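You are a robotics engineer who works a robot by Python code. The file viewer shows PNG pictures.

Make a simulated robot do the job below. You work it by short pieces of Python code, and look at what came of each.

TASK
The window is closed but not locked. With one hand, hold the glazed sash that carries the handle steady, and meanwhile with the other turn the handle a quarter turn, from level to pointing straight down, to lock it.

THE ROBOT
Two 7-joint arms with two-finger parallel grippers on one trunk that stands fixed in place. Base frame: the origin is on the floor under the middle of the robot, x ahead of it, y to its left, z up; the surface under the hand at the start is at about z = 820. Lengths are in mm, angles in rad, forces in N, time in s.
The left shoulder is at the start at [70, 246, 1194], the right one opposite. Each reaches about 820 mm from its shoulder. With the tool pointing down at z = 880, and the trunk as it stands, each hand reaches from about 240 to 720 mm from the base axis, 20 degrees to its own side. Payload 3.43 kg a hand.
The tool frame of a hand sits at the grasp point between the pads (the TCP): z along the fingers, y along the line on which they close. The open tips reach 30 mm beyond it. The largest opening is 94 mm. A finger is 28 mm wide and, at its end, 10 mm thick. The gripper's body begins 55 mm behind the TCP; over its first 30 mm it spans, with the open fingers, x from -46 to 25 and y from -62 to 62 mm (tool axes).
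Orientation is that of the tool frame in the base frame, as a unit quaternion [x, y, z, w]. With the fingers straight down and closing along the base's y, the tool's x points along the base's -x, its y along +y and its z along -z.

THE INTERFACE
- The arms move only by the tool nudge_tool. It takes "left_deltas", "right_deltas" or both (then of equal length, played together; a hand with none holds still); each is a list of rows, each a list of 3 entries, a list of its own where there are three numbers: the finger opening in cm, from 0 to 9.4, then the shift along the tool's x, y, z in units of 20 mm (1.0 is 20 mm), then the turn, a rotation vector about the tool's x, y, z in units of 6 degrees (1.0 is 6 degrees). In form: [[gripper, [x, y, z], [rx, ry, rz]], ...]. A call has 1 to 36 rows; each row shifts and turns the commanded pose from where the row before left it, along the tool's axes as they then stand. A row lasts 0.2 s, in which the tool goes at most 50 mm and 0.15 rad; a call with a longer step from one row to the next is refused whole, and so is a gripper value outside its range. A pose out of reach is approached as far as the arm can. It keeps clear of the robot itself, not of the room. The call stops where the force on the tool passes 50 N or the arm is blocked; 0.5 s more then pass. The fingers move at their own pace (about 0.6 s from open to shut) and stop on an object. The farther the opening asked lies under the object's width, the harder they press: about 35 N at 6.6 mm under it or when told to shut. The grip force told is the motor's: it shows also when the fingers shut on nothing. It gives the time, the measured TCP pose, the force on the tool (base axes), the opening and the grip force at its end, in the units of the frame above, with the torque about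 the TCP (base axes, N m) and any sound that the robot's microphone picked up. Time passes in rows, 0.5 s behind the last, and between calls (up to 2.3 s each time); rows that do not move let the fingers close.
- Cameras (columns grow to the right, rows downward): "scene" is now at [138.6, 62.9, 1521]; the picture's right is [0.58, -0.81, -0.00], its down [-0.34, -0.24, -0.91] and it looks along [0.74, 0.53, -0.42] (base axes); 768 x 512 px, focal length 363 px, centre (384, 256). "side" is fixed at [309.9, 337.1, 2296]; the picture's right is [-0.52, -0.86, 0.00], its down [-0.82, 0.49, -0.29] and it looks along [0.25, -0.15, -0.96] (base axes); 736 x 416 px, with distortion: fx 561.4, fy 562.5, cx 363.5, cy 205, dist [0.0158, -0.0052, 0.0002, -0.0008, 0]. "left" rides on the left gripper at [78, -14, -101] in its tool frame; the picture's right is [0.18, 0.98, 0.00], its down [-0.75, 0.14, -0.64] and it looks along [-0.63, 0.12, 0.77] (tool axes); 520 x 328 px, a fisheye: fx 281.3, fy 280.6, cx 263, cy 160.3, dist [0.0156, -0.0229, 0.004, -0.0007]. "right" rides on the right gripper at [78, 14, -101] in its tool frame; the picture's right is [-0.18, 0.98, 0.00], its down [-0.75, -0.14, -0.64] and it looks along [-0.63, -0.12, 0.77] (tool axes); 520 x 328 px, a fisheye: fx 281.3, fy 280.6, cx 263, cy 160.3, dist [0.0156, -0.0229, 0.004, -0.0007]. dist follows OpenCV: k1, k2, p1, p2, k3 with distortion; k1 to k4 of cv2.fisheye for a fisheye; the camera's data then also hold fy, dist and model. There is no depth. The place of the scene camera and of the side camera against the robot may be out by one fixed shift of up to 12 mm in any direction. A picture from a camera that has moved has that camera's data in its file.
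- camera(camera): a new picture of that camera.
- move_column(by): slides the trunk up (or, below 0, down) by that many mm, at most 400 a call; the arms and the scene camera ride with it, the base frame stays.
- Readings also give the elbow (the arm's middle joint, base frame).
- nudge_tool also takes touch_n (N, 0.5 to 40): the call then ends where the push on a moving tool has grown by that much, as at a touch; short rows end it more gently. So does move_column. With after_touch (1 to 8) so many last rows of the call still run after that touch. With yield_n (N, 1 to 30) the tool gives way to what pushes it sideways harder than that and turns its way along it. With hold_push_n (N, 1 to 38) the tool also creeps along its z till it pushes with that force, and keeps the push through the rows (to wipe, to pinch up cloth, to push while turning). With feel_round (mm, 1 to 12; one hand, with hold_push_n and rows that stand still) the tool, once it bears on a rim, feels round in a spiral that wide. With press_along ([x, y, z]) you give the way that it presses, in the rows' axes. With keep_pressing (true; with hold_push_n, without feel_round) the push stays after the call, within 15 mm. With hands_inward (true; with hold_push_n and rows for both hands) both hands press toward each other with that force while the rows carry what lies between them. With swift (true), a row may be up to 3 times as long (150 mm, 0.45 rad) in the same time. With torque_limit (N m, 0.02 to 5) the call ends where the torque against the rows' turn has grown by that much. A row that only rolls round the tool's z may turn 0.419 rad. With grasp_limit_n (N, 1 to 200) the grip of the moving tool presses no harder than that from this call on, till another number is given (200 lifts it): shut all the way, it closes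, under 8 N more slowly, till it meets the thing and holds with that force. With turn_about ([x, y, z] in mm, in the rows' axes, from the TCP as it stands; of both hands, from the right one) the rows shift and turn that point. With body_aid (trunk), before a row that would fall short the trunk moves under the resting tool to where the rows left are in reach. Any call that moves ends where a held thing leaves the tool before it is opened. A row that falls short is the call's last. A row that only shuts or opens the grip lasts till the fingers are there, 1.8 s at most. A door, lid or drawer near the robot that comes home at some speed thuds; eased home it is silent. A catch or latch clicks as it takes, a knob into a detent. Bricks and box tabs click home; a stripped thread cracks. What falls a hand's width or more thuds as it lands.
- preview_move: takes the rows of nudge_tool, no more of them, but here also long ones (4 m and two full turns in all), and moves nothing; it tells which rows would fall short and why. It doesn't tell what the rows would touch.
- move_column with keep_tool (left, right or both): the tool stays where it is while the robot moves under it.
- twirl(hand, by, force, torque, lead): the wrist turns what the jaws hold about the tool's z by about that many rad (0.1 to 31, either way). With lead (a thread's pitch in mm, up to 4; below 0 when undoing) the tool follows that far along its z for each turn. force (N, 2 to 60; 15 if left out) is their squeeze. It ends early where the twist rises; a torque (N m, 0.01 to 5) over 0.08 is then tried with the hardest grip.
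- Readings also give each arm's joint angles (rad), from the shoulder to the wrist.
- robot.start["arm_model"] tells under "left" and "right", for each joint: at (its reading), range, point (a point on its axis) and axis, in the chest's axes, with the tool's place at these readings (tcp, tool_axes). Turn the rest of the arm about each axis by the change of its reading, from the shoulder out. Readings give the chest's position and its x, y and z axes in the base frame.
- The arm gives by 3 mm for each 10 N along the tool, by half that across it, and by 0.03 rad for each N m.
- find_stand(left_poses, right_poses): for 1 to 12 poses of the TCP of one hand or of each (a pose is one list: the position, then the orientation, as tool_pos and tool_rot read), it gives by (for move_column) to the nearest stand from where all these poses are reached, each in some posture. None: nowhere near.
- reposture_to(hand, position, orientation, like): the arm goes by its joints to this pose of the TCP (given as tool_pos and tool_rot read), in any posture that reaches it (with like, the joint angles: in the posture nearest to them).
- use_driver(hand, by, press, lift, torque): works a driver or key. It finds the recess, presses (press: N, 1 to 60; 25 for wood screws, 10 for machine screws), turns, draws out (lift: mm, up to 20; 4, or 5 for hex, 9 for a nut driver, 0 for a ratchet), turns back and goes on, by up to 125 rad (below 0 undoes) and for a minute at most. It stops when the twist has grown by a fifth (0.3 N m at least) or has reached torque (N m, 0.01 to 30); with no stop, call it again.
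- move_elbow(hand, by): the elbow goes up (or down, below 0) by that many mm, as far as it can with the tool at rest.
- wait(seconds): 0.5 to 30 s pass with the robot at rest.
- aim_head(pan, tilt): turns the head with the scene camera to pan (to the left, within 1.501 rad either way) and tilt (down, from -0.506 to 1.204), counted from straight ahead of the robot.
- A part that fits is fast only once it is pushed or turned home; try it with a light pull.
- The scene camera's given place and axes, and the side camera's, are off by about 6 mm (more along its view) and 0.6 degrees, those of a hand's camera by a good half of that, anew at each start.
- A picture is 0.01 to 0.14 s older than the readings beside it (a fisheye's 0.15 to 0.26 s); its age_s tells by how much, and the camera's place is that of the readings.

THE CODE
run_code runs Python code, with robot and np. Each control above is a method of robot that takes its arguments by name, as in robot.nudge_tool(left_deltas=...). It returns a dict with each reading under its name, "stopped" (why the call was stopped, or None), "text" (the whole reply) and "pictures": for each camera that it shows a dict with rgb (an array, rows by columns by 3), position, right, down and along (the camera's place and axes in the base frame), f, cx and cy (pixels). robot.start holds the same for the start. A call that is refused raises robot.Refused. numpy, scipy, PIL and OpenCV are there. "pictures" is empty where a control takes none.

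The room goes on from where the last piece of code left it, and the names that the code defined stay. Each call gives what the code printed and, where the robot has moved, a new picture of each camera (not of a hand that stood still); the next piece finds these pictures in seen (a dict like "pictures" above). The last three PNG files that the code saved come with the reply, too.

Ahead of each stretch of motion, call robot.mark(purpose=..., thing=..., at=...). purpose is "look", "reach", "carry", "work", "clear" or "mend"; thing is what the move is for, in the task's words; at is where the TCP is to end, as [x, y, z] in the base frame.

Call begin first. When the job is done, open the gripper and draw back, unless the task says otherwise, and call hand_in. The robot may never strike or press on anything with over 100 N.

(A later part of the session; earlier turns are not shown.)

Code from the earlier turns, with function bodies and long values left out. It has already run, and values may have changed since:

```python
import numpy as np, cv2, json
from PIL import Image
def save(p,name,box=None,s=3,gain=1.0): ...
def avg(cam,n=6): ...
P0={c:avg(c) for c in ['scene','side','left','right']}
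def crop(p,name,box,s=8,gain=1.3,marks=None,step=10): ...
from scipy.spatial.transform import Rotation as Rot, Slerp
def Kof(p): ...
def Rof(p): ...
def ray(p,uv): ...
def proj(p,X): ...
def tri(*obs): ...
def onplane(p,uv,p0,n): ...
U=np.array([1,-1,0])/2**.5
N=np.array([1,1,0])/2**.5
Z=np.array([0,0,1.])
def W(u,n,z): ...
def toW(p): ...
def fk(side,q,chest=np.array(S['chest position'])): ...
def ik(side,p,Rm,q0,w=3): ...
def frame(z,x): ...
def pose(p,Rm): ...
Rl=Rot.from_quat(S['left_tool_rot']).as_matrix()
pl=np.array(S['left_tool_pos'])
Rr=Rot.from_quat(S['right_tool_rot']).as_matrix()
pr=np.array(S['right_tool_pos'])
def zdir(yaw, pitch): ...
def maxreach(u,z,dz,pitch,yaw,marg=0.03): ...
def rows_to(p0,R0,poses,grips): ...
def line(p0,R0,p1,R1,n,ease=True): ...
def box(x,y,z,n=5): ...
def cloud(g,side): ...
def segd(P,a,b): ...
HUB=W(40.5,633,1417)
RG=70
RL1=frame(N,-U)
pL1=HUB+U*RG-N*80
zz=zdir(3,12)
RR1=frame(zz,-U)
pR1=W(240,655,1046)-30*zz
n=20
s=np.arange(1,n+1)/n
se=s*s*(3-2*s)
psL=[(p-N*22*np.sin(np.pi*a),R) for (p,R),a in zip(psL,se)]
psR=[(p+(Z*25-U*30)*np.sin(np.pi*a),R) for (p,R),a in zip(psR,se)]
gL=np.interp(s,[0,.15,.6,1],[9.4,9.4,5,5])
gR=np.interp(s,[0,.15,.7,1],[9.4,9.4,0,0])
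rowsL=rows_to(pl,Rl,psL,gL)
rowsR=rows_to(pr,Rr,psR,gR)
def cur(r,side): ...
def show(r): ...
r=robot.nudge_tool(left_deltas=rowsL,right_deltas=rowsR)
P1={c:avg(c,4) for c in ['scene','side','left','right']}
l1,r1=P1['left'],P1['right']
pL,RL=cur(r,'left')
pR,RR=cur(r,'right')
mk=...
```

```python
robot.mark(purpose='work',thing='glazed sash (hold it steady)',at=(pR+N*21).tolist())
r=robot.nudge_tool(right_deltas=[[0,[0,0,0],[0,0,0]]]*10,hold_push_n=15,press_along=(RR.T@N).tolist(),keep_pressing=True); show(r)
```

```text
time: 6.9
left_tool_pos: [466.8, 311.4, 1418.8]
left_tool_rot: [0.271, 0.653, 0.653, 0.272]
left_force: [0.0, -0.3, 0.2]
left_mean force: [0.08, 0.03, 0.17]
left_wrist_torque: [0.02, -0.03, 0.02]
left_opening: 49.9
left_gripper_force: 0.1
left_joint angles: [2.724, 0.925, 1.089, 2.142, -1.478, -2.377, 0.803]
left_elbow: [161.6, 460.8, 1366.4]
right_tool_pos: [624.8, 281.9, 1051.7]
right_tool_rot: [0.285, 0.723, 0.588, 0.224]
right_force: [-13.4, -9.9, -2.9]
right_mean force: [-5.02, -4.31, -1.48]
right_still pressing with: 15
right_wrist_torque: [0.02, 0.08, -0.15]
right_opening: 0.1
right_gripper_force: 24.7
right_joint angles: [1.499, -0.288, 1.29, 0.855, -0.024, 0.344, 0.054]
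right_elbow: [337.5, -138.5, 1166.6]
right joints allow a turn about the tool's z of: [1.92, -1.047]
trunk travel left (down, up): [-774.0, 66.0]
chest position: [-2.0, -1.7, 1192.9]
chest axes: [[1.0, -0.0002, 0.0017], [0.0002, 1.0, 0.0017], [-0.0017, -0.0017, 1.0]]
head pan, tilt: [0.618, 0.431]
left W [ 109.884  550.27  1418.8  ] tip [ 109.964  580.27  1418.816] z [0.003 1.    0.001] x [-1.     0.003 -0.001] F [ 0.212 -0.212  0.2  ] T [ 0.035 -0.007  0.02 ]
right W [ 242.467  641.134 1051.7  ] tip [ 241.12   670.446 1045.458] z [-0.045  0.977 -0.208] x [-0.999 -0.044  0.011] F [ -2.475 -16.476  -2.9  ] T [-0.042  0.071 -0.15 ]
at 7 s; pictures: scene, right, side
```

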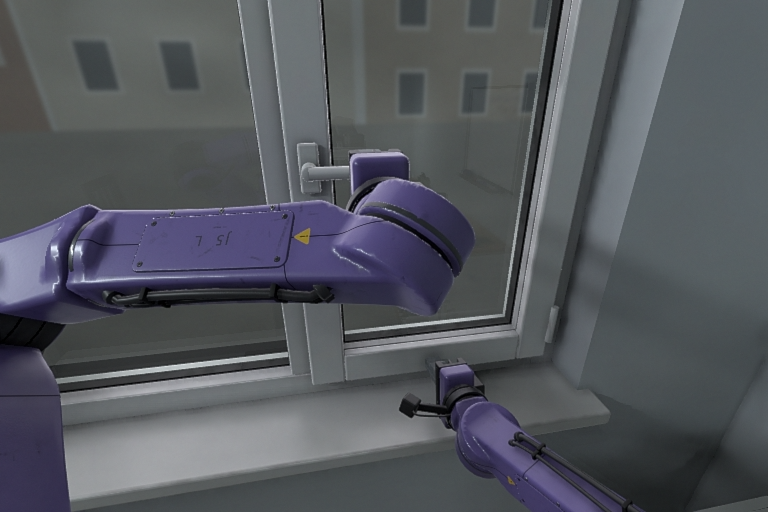

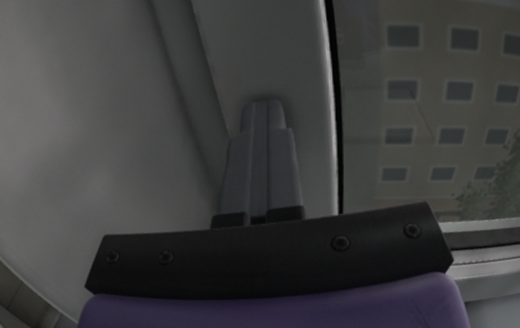

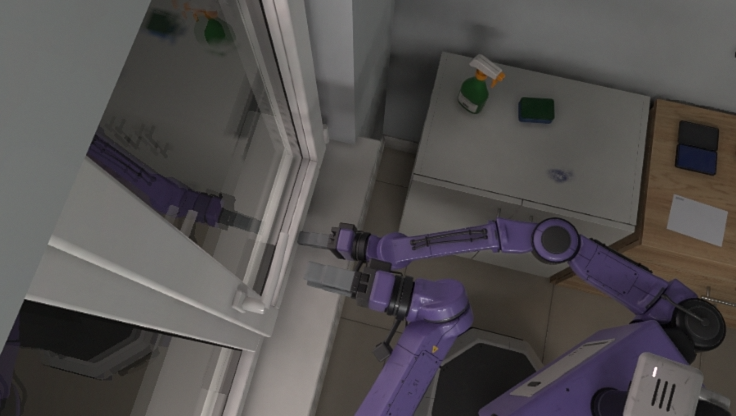

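```python
HUB=W(44,630,1418.5)
pL,RL=cur(r,'left')
pG=HUB+U*70
robot.mark(purpose='reach',thing='handle',at=pG.tolist())
ps=line(pL,RL,pG,RL1,7)
r=robot.nudge_tool(left_deltas=rows_to(pL,RL,ps,[5,5,5,4.8,4.4,4.0,3.6])); show(r)
l2=avg('left',3); s2=avg('side',3)
pL,RL=cur(r,'left')
mk=[W(u,630,1418.5+dz) for u in (60,80,100,120,140,164) for dz in(-8.5,8.5)]
crop(l2,'a.png',(170,0,370,230),5,1.6,proj(l2,mk))
crop(s2,'c.png',(220,215,360,325),9,1.3,proj(s2,[pL+RL@np.array([x,28,30]) for x in(-14,14)]+[HUB,HUB+N*20]))
```

```text
time: 9.5
left_tool_pos: [526.7, 365.5, 1417.8]
left_tool_rot: [0.269, 0.653, 0.655, 0.271]
left_force: [-0.5, 0.3, 0.0]
left_wrist_torque: [0.02, 0.02, 0.0]
left_opening: 36.1
left_gripper_force: 0.1
left_joint angles: [2.621, 0.988, 1.054, 1.977, -1.817, -2.072, 0.536]
left_elbow: [175.3, 473.9, 1342.7]
right_tool_pos: [624.8, 281.9, 1051.7]
right_tool_rot: [0.285, 0.723, 0.588, 0.224]
right_force: [-11.1, -9.4, -3.2]
right_still pressing with: 15
right_wrist_torque: [-0.02, 0.06, -0.12]
right_opening: 0.1
right_gripper_force: 24.1
right_joint angles: [1.499, -0.288, 1.29, 0.855, -0.024, 0.342, 0.054]
right_elbow: [337.5, -138.5, 1166.6]
left joints allow a turn about the tool's z of: [3.491, -2.443]
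trunk travel left (down, up): [-774.0, 66.0]
chest position: [-2.1, -1.7, 1192.9]
chest axes: [[1.0, -0.0001, 0.0018], [0.0001, 1.0, 0.0017], [-0.0018, -0.0017, 1.0]]
head pan, tilt: [0.618, 0.431]
left W [ 113.986  630.881 1417.8  ] tip [ 113.915  660.88  1417.911] z [-0.002  1.     0.004] x [-1.    -0.002 -0.002] F [-0.566 -0.141  0.   ] T [-0.     0.028  0.   ]
right W [ 242.467  641.134 1051.7  ] tip [ 241.12   670.446 1045.458] z [-0.045  0.977 -0.208] x [-0.999 -0.044  0.011] F [ -1.202 -14.496  -3.2  ] T [-0.057  0.028 -0.12 ]
at 10 s; pictures: scene, left, side, a.png, c.png
```

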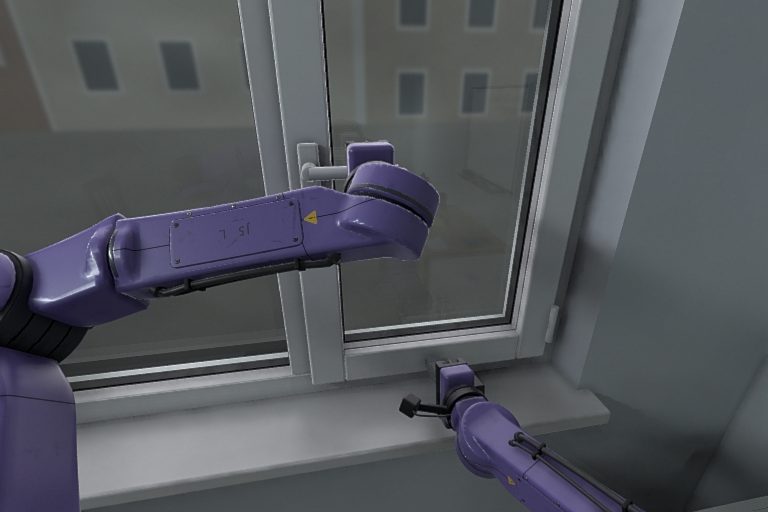

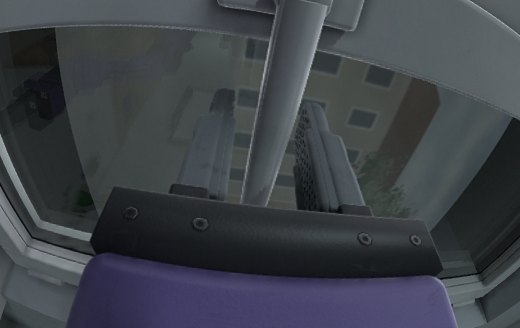

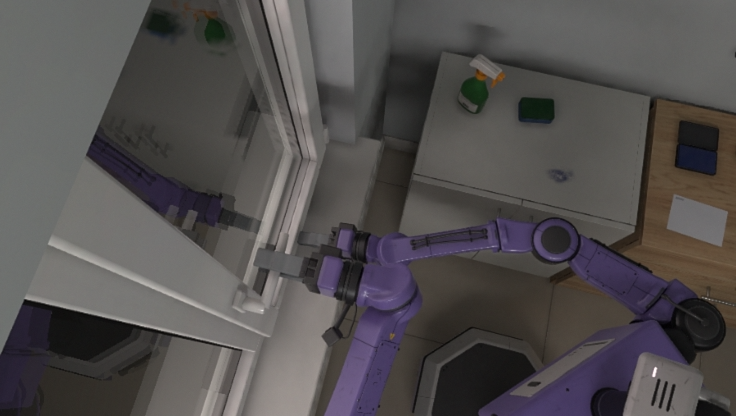

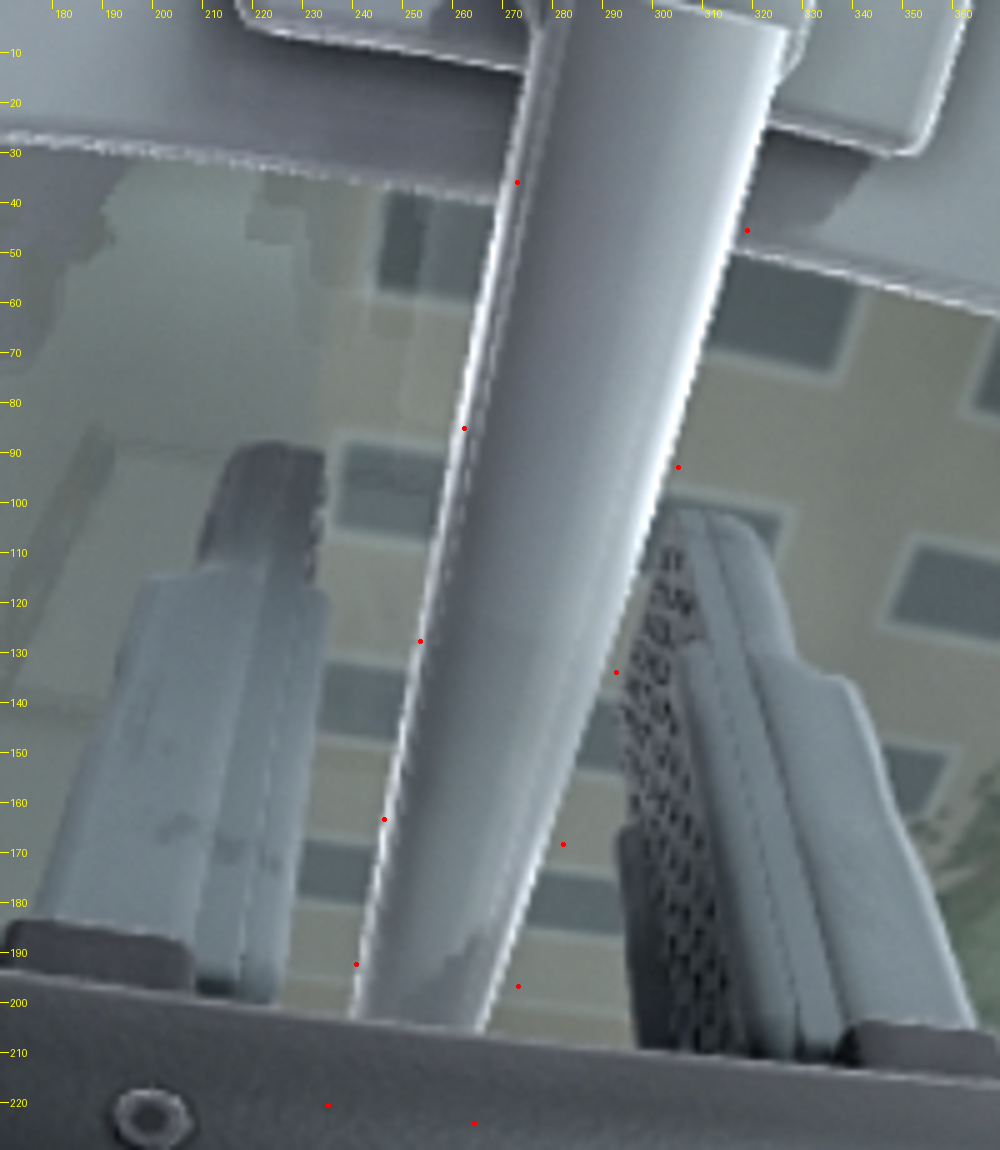

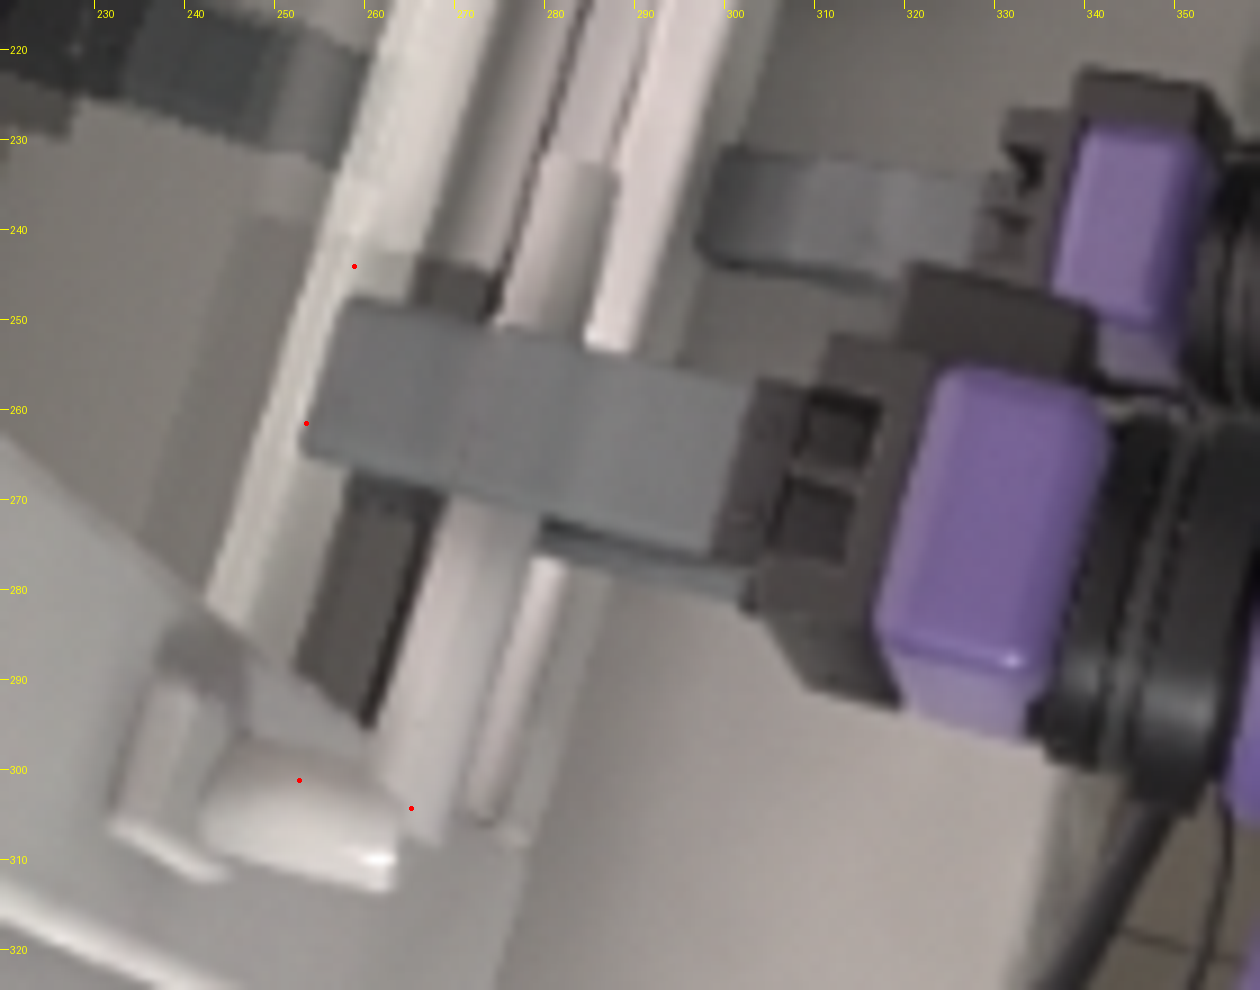

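```python
r=robot.nudge_tool(left_deltas=[[0,[0,0,0],[0,0,0]]]*2); show(r)
pL,RL=cur(r,'left')
HUB=W(44,toW(pL)[1],1418.2)
n=16; s=np.arange(1,n+1)/n
v=np.array([.35,.7]+[1]*11+[.75,.5,.25]); ang=np.radians(90)*np.cumsum(v)/v.sum()
ps=[(HUB+Rot.from_rotvec(N*a).apply(pL-HUB),Rot.from_rotvec(N*a).as_matrix()@RL) for a in ang]
rowsT=rows_to(pL,RL,ps,[0]*n)
print(robot.preview_move(left_deltas=rowsT)['text'], toW(ps[-1][0]))
```

```text
time: 10.3
left_tool_pos: [527.1, 365.6, 1418.3]
left_tool_rot: [0.268, 0.653, 0.654, 0.271]
left_force: [1.6, 1.1, 4.1]
left_mean force: [0.76, 0.89, 2.49]
left_wrist_torque: [0.09, 0.01, -0.24]
left_opening: 21.1
left_gripper_force: 35.1
left_joint angles: [2.621, 0.986, 1.054, 1.974, -1.82, -2.07, 0.536]
left_elbow: [170.7, 470.1, 1345.6]
right_tool_pos: [624.8, 281.9, 1051.7]
right_tool_rot: [0.285, 0.723, 0.588, 0.224]
right_force: [-12.1, -10.0, -1.5]
right_mean force: [-11.5, -9.57, -2.57]
right_still pressing with: 15
right_wrist_torque: [0.0, 0.07, -0.14]
right_opening: 0.1
right_gripper_force: 24.7
right_joint angles: [1.499, -0.288, 1.29, 0.855, -0.024, 0.342, 0.054]
right_elbow: [337.5, -138.5, 1166.6]
left joints allow a turn about the tool's z of: [3.491, -2.443]
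trunk travel left (down, up): [-774.0, 66.0]
chest position: [-2.1, -1.7, 1193.0]
chest axes: [[1.0, -0.0001, 0.0019], [0.0001, 1.0, 0.0017], [-0.0019, -0.0017, 1.0]]
head pan, tilt: [0.618, 0.431]
left W [ 114.198  631.234 1418.3  ] tip [ 114.104  661.234 1418.388] z [-0.003  1.     0.003] x [-1.    -0.003 -0.003] F [0.354 1.909 4.1  ] T [ 0.057  0.071 -0.24 ]
right W [ 242.467  641.134 1051.7  ] tip [ 241.12   670.446 1045.458] z [-0.045  0.977 -0.208] x [-0.999 -0.044  0.011] F [ -1.485 -15.627  -1.5  ] T [-0.049  0.049 -0.14 ]
every row is in reach [  44.1    631.234 1348.002]
at 10 s; pictures: scene, left, side
```

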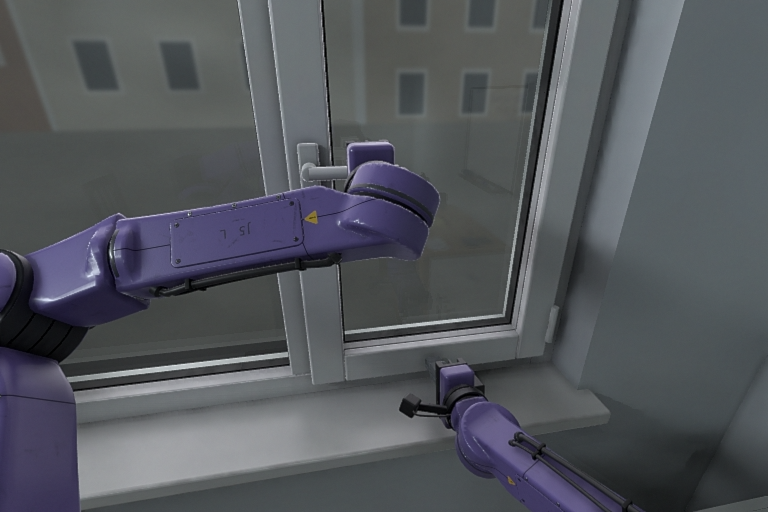

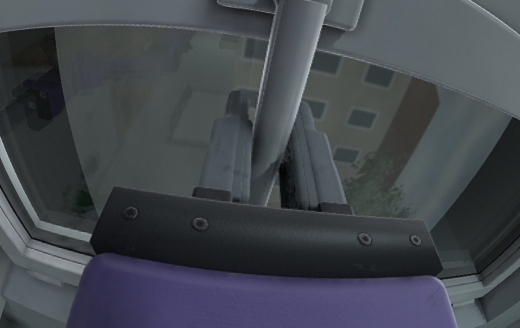

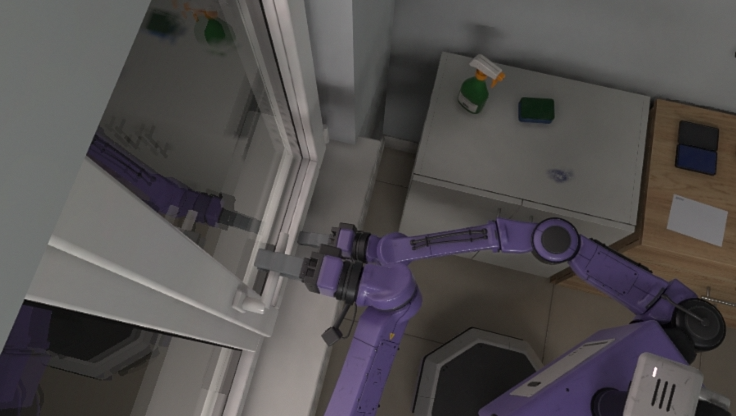

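```python
HUB=W(44,toW(pL)[1],1418.8)
ps=[(HUB+Rot.from_rotvec(N*a).apply(pL-HUB),Rot.from_rotvec(N*a).as_matrix()@RL) for a in ang]
rowsT=rows_to(pL,RL,ps,[0]*n)
robot.mark(purpose='work',thing='handle',at=ps[-1][0].tolist())
r=robot.nudge_tool(left_deltas=rowsT,touch_n=32); show(r)
```

```text
time: 15.4
left_tool_pos: [487.2, 407.8, 1349.2]
left_tool_rot: [0.648, 0.275, 0.661, -0.259]
left_force: [21.3, -16.7, 8.8]
left_wrist_torque: [-0.58, -0.71, 0.08]
left_opening: 24.3
left_gripper_force: 34.8
left_joint angles: [2.621, 1.335, 0.997, 2.267, -2.007, -2.075, -1.044]
left_elbow: [130.7, 521.5, 1267.4]
right_tool_pos: [625.0, 281.5, 1051.7]
right_tool_rot: [0.281, 0.725, 0.59, 0.218]
right_force: [-16.4, -6.1, -1.5]
right_still pressing with: 15
right_wrist_torque: [0.02, 0.02, 0.06]
right_opening: 0.1
right_gripper_force: 24.5
right_joint angles: [1.497, -0.295, 1.292, 0.848, -0.026, 0.328, 0.056]
right_elbow: [335.7, -132.8, 1169.4]
left joints allow a turn about the tool's z of: [1.92, -4.014]
trunk travel left (down, up): [-774.0, 66.0]
chest position: [1.5, -6.5, 1194.1]
chest axes: [[1.0, -0.0005, -0.0012], [0.0005, 1.0, 0.006], [0.0012, -0.006, 1.0]]
head pan, tilt: [0.618, 0.431]
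left W [  56.144  632.861 1349.2  ] tip [  56.462  662.858 1349.454] z [0.011 1.    0.008] x [-0.028 -0.008  1.   ] F [26.87   3.253  8.8  ] T [ 0.092 -0.912  0.08 ]
right W [ 242.891  640.992 1051.7  ] tip [ 241.082  670.274 1045.432] z [-0.06   0.976 -0.209] x [-0.998 -0.058  0.015] F [ -7.283 -15.91   -1.5  ] T [-0.     0.028  0.06 ]
at 15 s; pictures: scene, left, side
```

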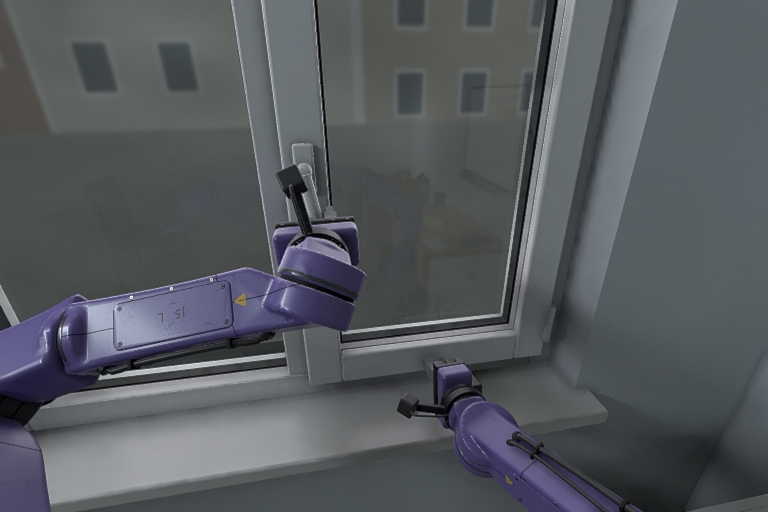

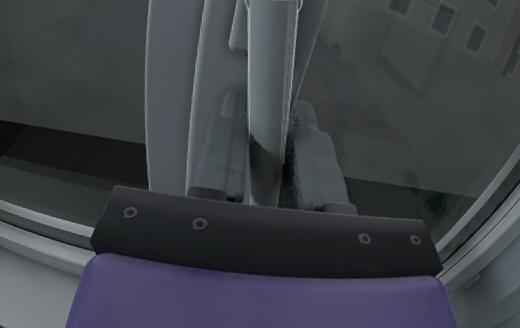

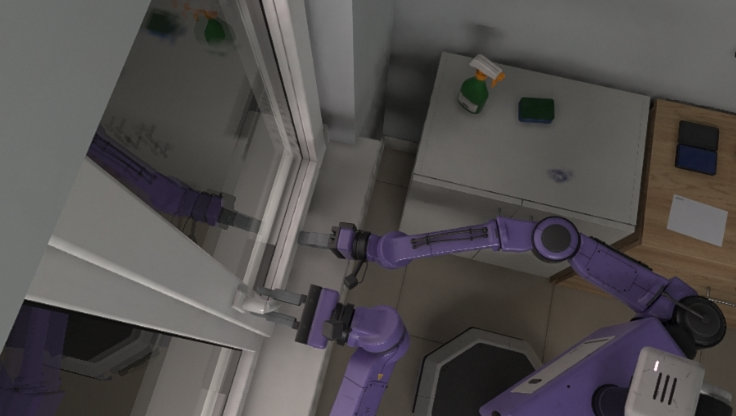

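```python
print(r['stopped'],[k for k in r])
P3={c:avg(c,4) for c in ['scene','side','left']}
l3=P3['left']
mk=[W(44,631,z) for z in (1418,1400,1380,1360,1340,1320,1300)]
crop(l3,'a.png',(130,0,370,230),5,1.6,proj(l3,mk))
crop(P3['scene'],'b.png',(265,130,365,240),9,1.3)
crop(P3['side'],'c.png',(220,260,340,350),10,1.3)
```

```text
None ['stopped', 'text', 'time', 'left_tool_pos', 'left_tool_rot', 'left_force', 'left_wrist_torque', 'left_opening', 'left_gripper_force', 'left_joint angles', 'left_elbow', 'right_tool_pos', 'right_tool_rot', 'right_force', 'right_still pressing with', 'right_wrist_torque', 'right_opening', 'right_gripper_force', 'right_joint angles', 'right_elbow', "left joints allow a turn about the tool's z of", 'trunk travel left (down, up)', 'chest position', 'chest axes', 'head pan, tilt', 'pictures']
at 15 s; pictures: a.png, b.png, c.png
```

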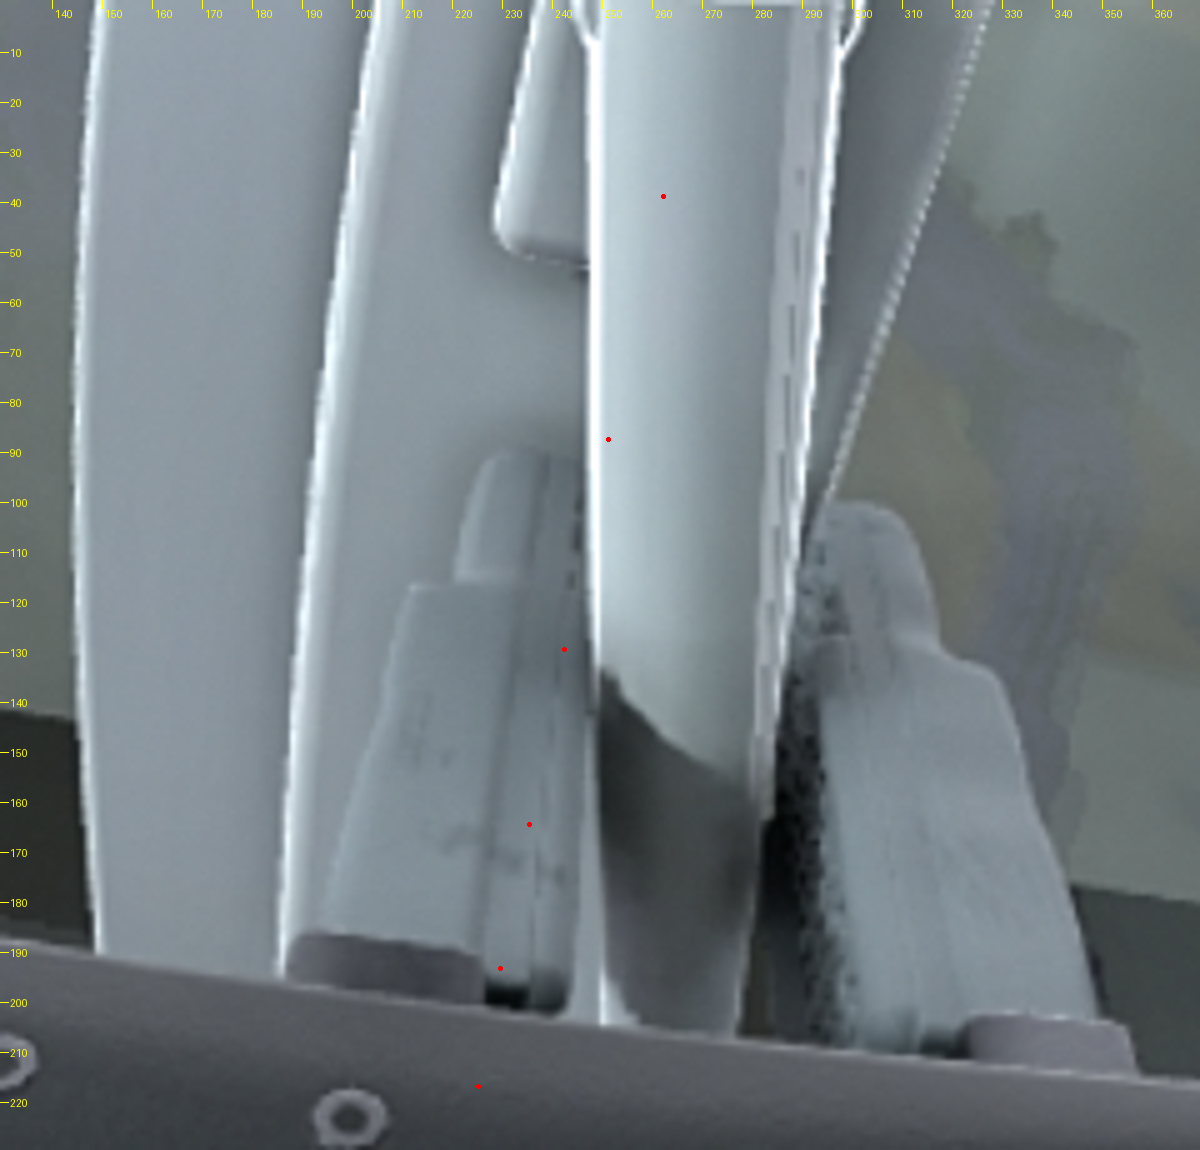

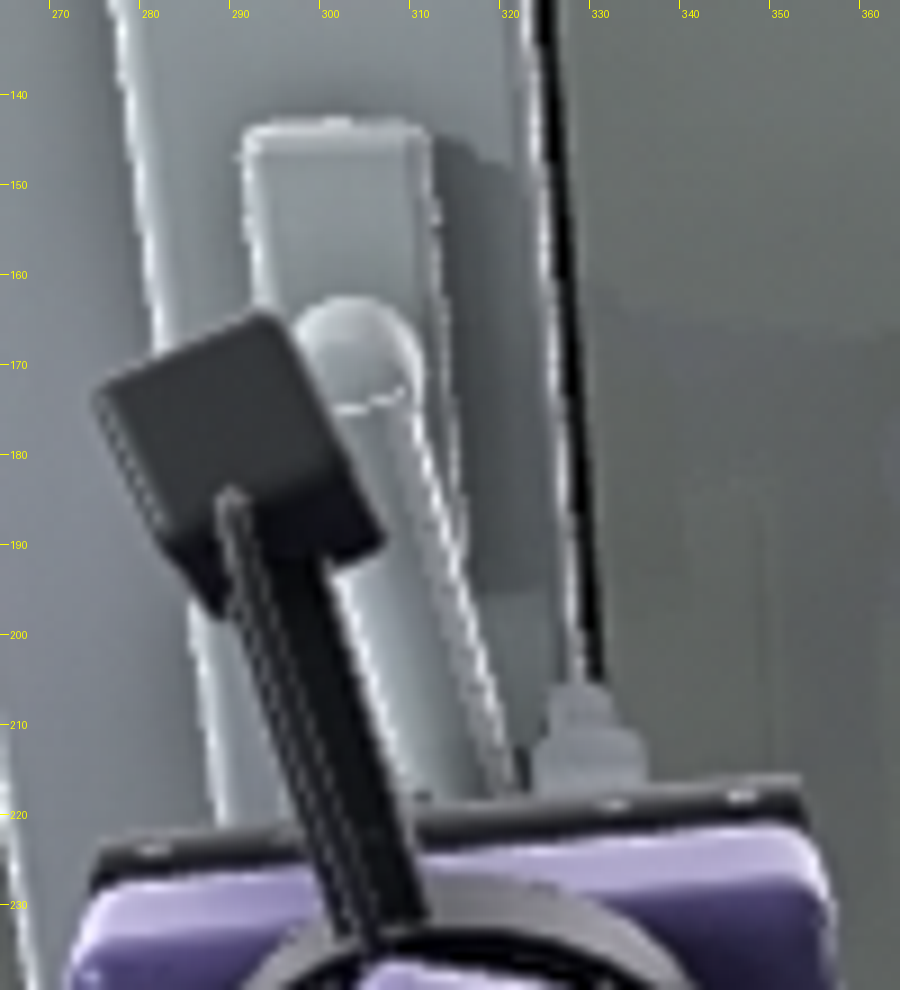

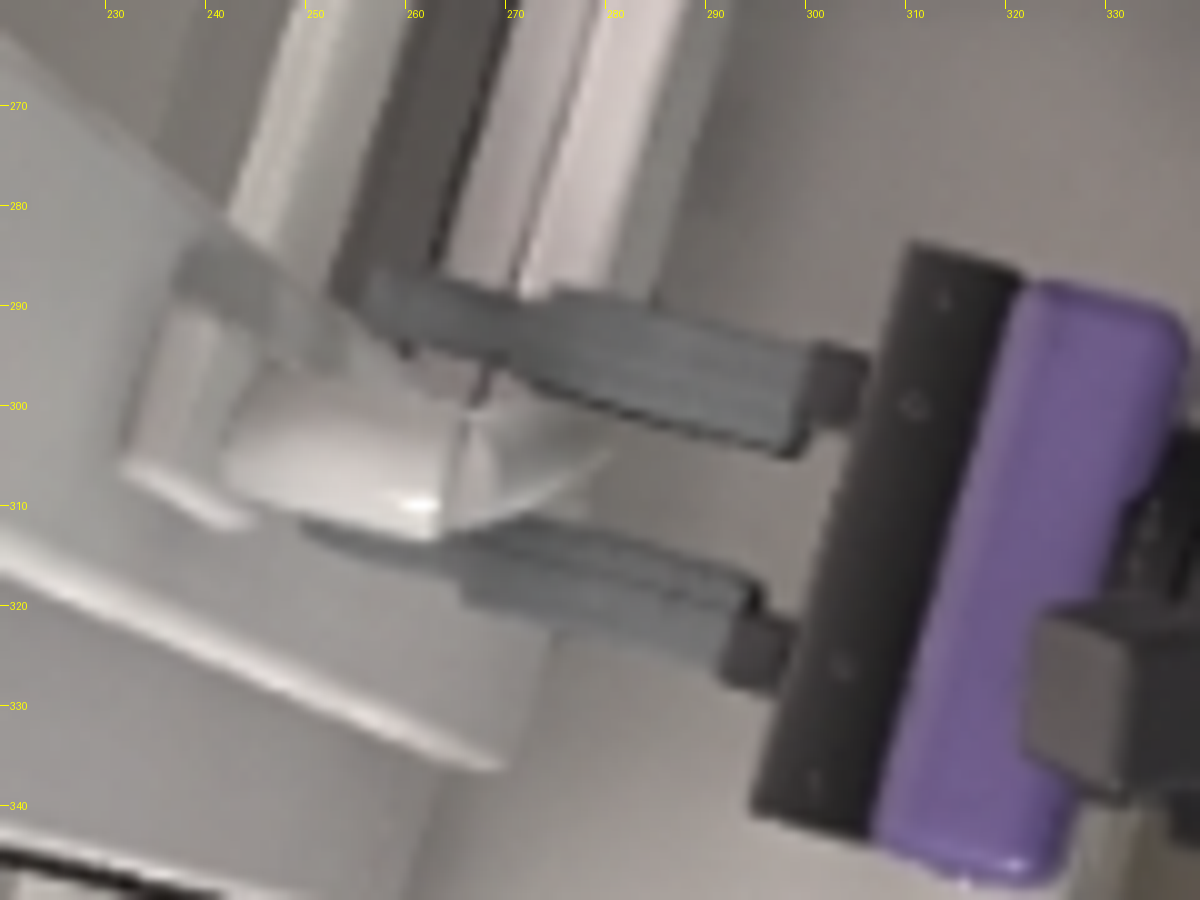

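```python
def lever_angle(p,uv1,uv2,n=631):
    a=toW(onplane(p,uv1,W(0,n,0),N));b=toW(onplane(p,uv2,W(0,n,0),N));return a,b,np.degrees(np.arctan2(a[2]-b[2],b[0]-a[0]))
print(lever_angle(l3,(272,20),(263.5,200)))
pL,RL=cur(r,'left')
Rc=ps[-1][1]; pc=ps[-1][0]
fr=np.array([.2,.42,.64,.84,1.])
ps2=[(pc+W(-12.3,0,-0.3)*a,Rot.from_rotvec(N*np.radians(10)*a).as_matrix()@Rc) for a in fr]
robot.mark(purpose='work',thing='handle',at=W(44,632,1348.5).tolist())
r=robot.nudge_tool(left_deltas=rows_to(pc,Rc,ps2,[0]*5),touch_n=14); show(r); print(r['stopped'])
l4=avg('left',3)
crop(l4,'a.png',(130,0,370,230),5,1.6,proj(l4,mk))
crop(avg('scene',3),'b.png',(265,130,365,240),9,1.3)
```

```text
(array([  45.871,  631.   , 1407.624]), array([  62.19 ,  631.   , 1318.435]), np.float64(79.63123174916572))
time: 17.1
left_tool_pos: [478.4, 415.6, 1349.1]
left_tool_rot: [0.671, 0.216, 0.635, -0.315]
left_force: [20.2, -17.2, 6.2]
left_wrist_torque: [-0.6, -0.83, 0.04]
left_opening: 24.3
left_gripper_force: 34.6
left_joint angles: [2.649, 1.388, 0.986, 2.293, -2.019, -2.066, -1.26]
left_elbow: [120.0, 526.7, 1255.6]
right_tool_pos: [625.0, 281.5, 1051.6]
right_tool_rot: [0.28, 0.725, 0.591, 0.219]
right_force: [-16.1, -4.2, 1.0]
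right_still pressing with: 15
right_wrist_torque: [0.01, -0.03, 0.11]
right_opening: 0.1
right_gripper_force: 24.8
right_joint angles: [1.497, -0.291, 1.293, 0.855, -0.033, 0.333, 0.058]
right_elbow: [335.6, -135.4, 1167.8]
left joints allow a turn about the tool's z of: [1.745, -4.189]
trunk travel left (down, up): [-774.0, 66.0]
chest position: [2.6, -5.7, 1193.7]
chest axes: [[1.0, -0.0004, -0.0018], [0.0004, 1.0, 0.0057], [0.0018, -0.0057, 1.0]]
head pan, tilt: [0.618, 0.431]
heard: thud
left W [  44.406  632.153 1349.1  ] tip [  44.81   662.15  1349.267] z [0.013 1.    0.006] x [ 0.148 -0.007  0.989] F [26.446  2.121  6.2  ] T [ 0.163 -1.011  0.04 ]
right W [ 242.891  640.992 1051.6  ] tip [ 241.073  670.289 1045.404] z [-0.061  0.977 -0.207] x [-0.998 -0.059  0.013] F [ -8.415 -14.354   1.   ] T [ 0.028 -0.014  0.11 ]
None
at 17 s; pictures: scene, left, side, a.png, b.png
```

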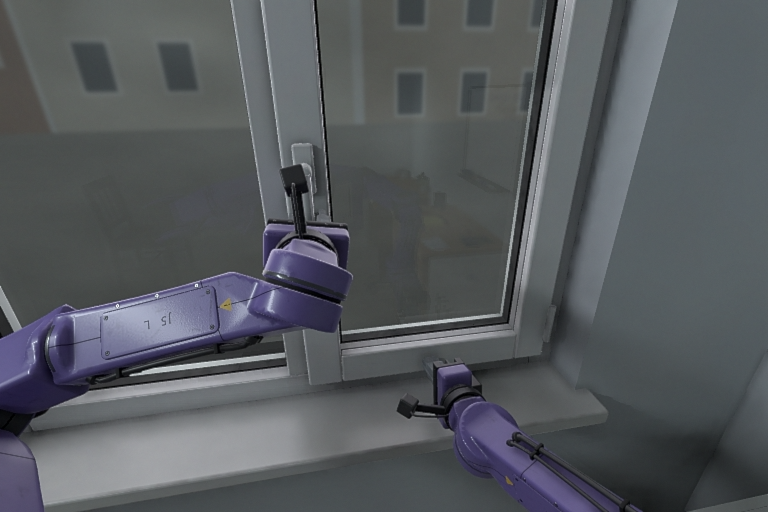

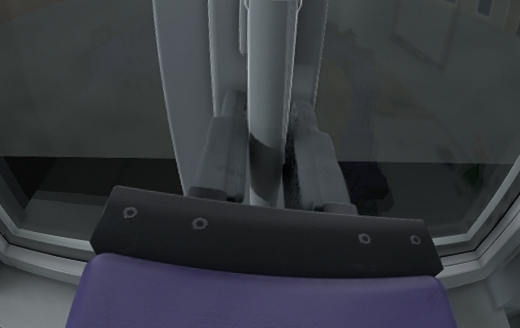

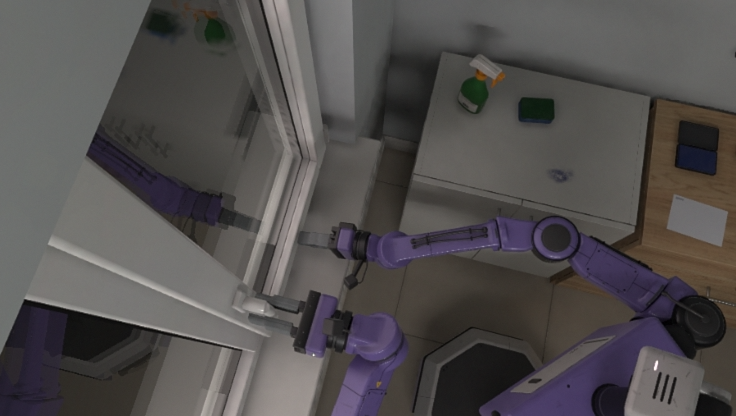

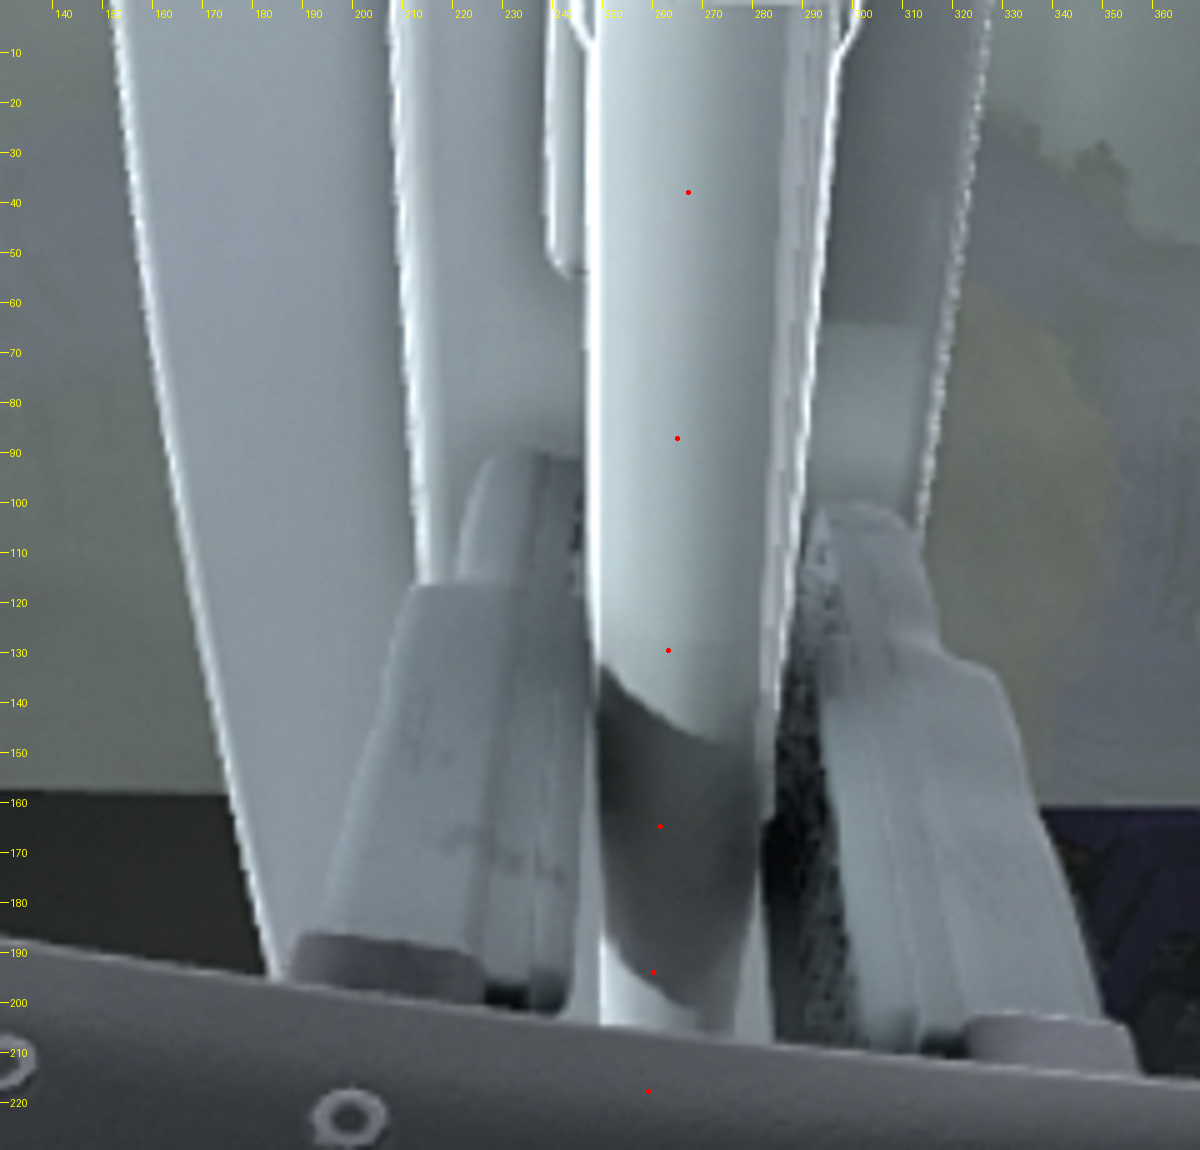

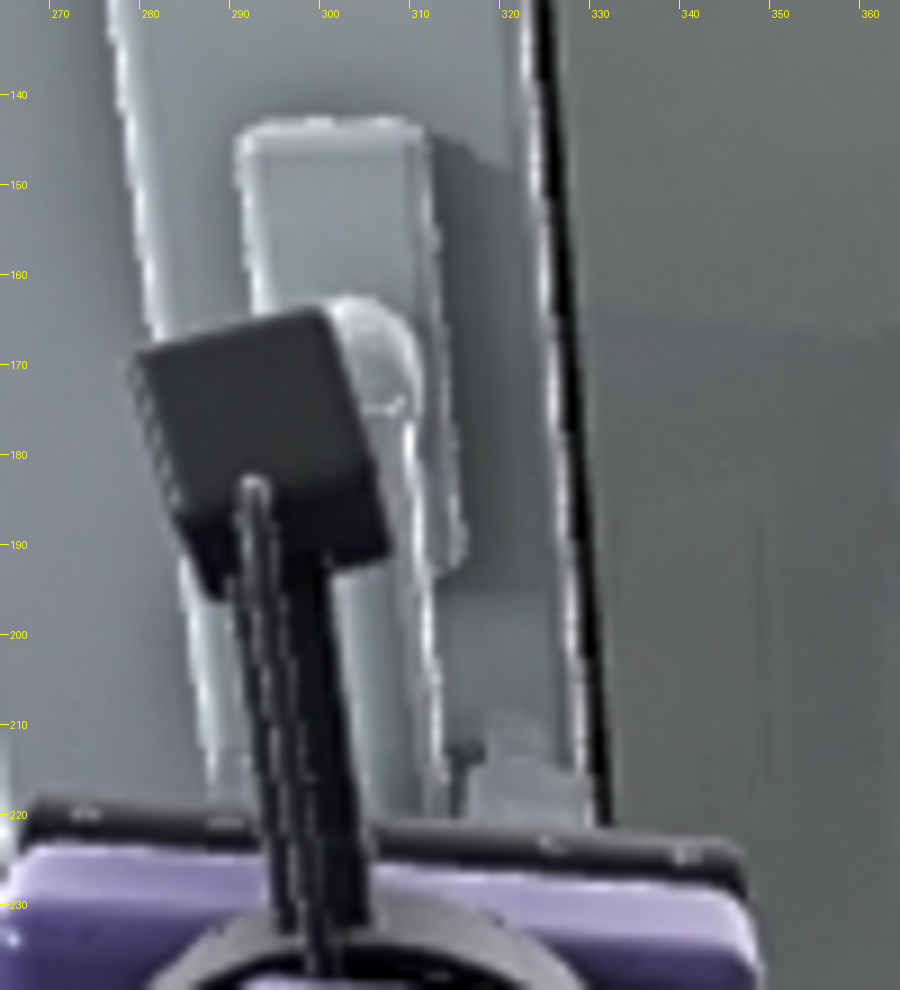

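```python
print(lever_angle(l4,(272,20),(263.3,200)))
print('stile L',lever_angle(l4,(208,10),(213.5,110),675),'\nstile R',lever_angle(l4,(326,10),(313.5,104),675))
s4=avg('side',3)
d=np.abs(s4['rgb']-P0['side']['rgb']).max(2)
Image.fromarray(np.clip(d*4,0,255).astype(np.uint8)).resize((1472,832)).save('a.png')
```

```text
(array([  45.374,  631.   , 1406.866]), array([  45.767,  631.   , 1315.365]), np.float64(89.75342946382942))
stile L (array([  15.4  ,  675.   , 1403.479]), array([  15.791,  675.   , 1344.416]), np.float64(89.62087871973233)) 
stile R (array([  74.625,  675.   , 1405.858]), array([  74.58 ,  675.   , 1350.248]), np.float64(90.04709599059582))
at 17 s; pictures: a.png
```

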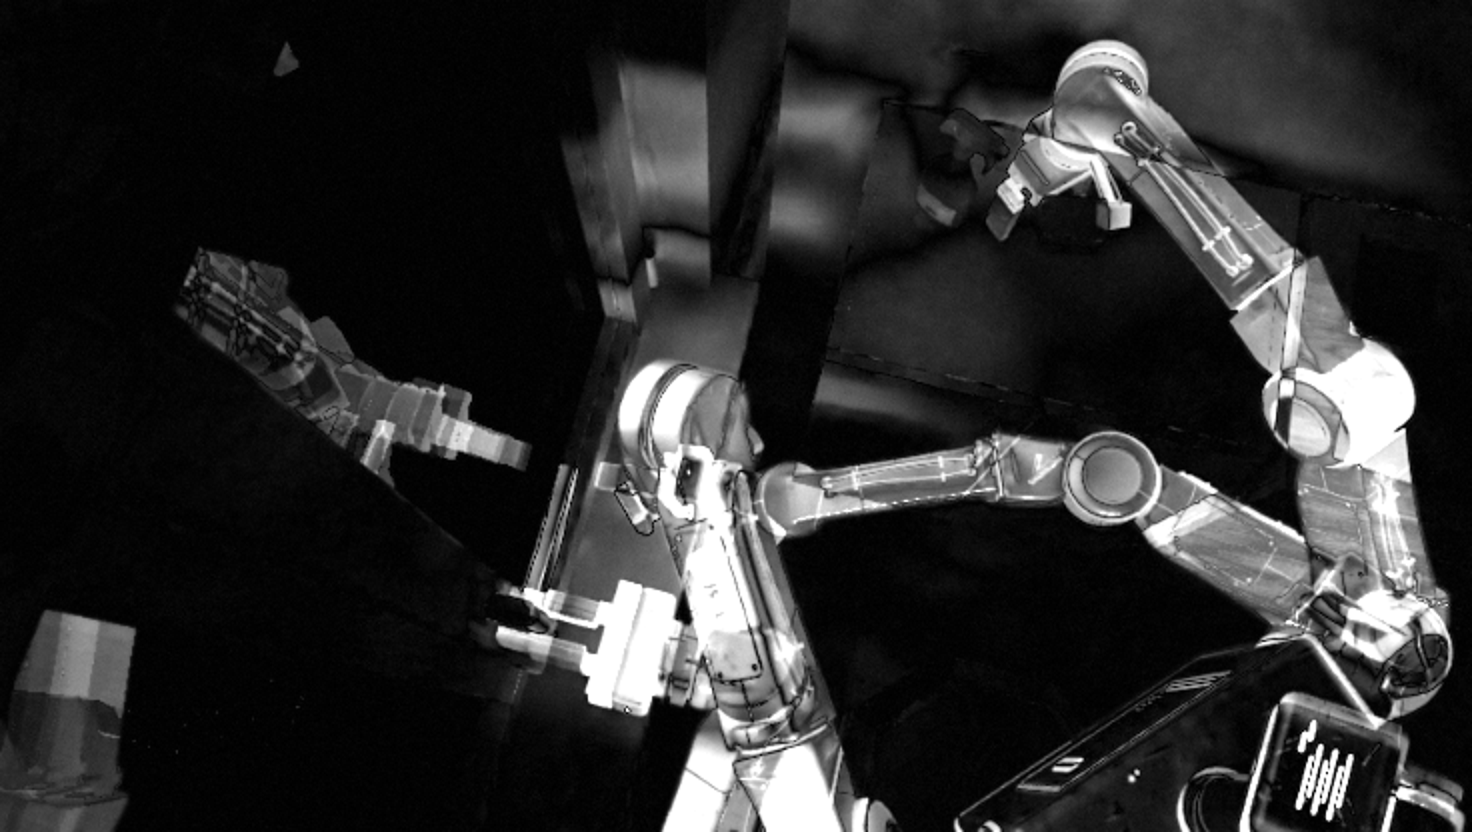

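```python
pc2,Rc2=ps2[-1]
ps3=[(pc2+W(10.5,0,0.8)*a,Rot.from_rotvec(-N*np.radians(9)*a).as_matrix()@Rc2) for a in (.35,.75,1,1)]
robot.mark(purpose='clear',thing='handle',at=W(44,631,1349).tolist())
r=robot.nudge_tool(left_deltas=rows_to(pc2,Rc2,ps3,[0,0,5,6])); show(r)
if r['stopped'] is None and r['left_opening']>45:
    pL,RL=cur(r,'left');pR,RR=cur(r,'right')
    eL=pL+W(25,-95,15); eR=pR+W(30,-115,60)
    a=rows_to(pL,RL,line(pL,RL,eL,RL,9),[6.5,7.5,8.5]+[9.4]*6); b=rows_to(pR,RR,line(pR,RR,eR,RR,9),[0,0,0,0,2,5,8,9.4,9.4])
    t=robot.preview_move(left_deltas=a,right_deltas=b)['text'];print(t)
    if 'every row is in reach' in t:
        robot.mark(purpose='clear',thing='handle and glazed sash',at=eL.tolist())
        r=robot.nudge_tool(left_deltas=a,right_deltas=b); show(r)
```

```text
time: 18.4
left_tool_pos: [476.1, 418.0, 1348.4]
left_tool_rot: [0.655, 0.266, 0.651, -0.275]
left_force: [0.0, -0.2, 0.0]
left_wrist_torque: [0.01, -0.02, 0.03]
left_opening: 60.0
left_gripper_force: 0.1
left_joint angles: [2.637, 1.36, 0.99, 2.278, -1.998, -2.086, -1.103]
left_elbow: [124.1, 524.6, 1259.9]
right_tool_pos: [624.8, 281.9, 1051.8]
right_tool_rot: [0.285, 0.724, 0.587, 0.223]
right_force: [-11.7, -10.3, -3.5]
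right_still pressing with: 15
right_wrist_torque: [0.01, 0.06, -0.16]
right_opening: 0.1
right_gripper_force: 24.4
right_joint angles: [1.501, -0.288, 1.286, 0.855, -0.024, 0.346, 0.056]
right_elbow: [339.4, -135.7, 1167.9]
left joints allow a turn about the tool's z of: [1.92, -4.014]
trunk travel left (down, up): [-774.0, 66.0]
chest position: [-3.1, -2.0, 1193.9]
chest axes: [[1.0, 0.0004, 0.0019], [-0.0004, 1.0, 0.0016], [-0.0019, -0.0016, 1.0]]
head pan, tilt: [0.618, 0.431]
left W [  41.083  632.224 1348.4  ] tip [  41.081  662.224 1348.389] z [-0.  1. -0.] x [0.014 0.    1.   ] F [ 0.141 -0.141  0.   ] T [ 0.021 -0.007  0.03 ]
right W [ 242.467  641.134 1051.8  ] tip [ 241.08   670.424 1045.465] z [-0.046  0.976 -0.211] x [-0.999 -0.045  0.012] F [ -0.99  -15.556  -3.5  ] T [-0.035  0.049 -0.16 ]
every row is in reach
time: 21.7
left_tool_pos: [427.6, 332.8, 1363.4]
left_tool_rot: [0.656, 0.265, 0.651, -0.275]
left_force: [-0.6, -0.3, 0.2]
left_wrist_torque: [0.01, 0.02, -0.03]
left_opening: 94.1
left_gripper_force: 0.1
left_joint angles: [2.733, 1.121, 1.054, 2.398, -1.421, -2.555, -0.621]
left_elbow: [143.5, 495.6, 1322.1]
right_tool_pos: [569.2, 182.7, 1109.5]
right_tool_rot: [0.284, 0.724, 0.588, 0.223]
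right_force: [-0.4, 1.1, 0.1]
right_wrist_torque: [0.01, 0.02, -0.01]
right_opening: 93.9
right_gripper_force: 0.1
right_joint angles: [1.744, 0.169, 1.272, 1.609, -0.038, 0.632, 0.03]
right_elbow: [358.5, -264.8, 1235.6]
left joints allow a turn about the tool's z of: [2.443, -3.665]
right joints allow a turn about the tool's z of: [3.491, -2.094]
trunk travel left (down, up): [-774.0, 66.0]
chest position: [0.4, 0.2, 1192.2]
chest axes: [[1.0, 0.0, -0.0001], [0.0, 1.0, -0.0001], [0.0001, 0.0001, 1.0]]
head pan, tilt: [0.618, 0.431]
left W [  67.034  537.684 1363.4  ] tip [  67.087  567.684 1363.366] z [ 0.002  1.    -0.001] x [0.016 0.001 1.   ] F [-0.212 -0.636  0.2  ] T [-0.007  0.021 -0.03 ]
right W [ 273.297  531.674 1109.5  ] tip [ 271.857  560.974 1103.221] z [-0.048  0.977 -0.209] x [-0.999 -0.047  0.011] F [-1.061  0.495  0.1  ] T [-0.007  0.021 -0.01 ]
at 22 s; pictures: scene, right, left, side
```

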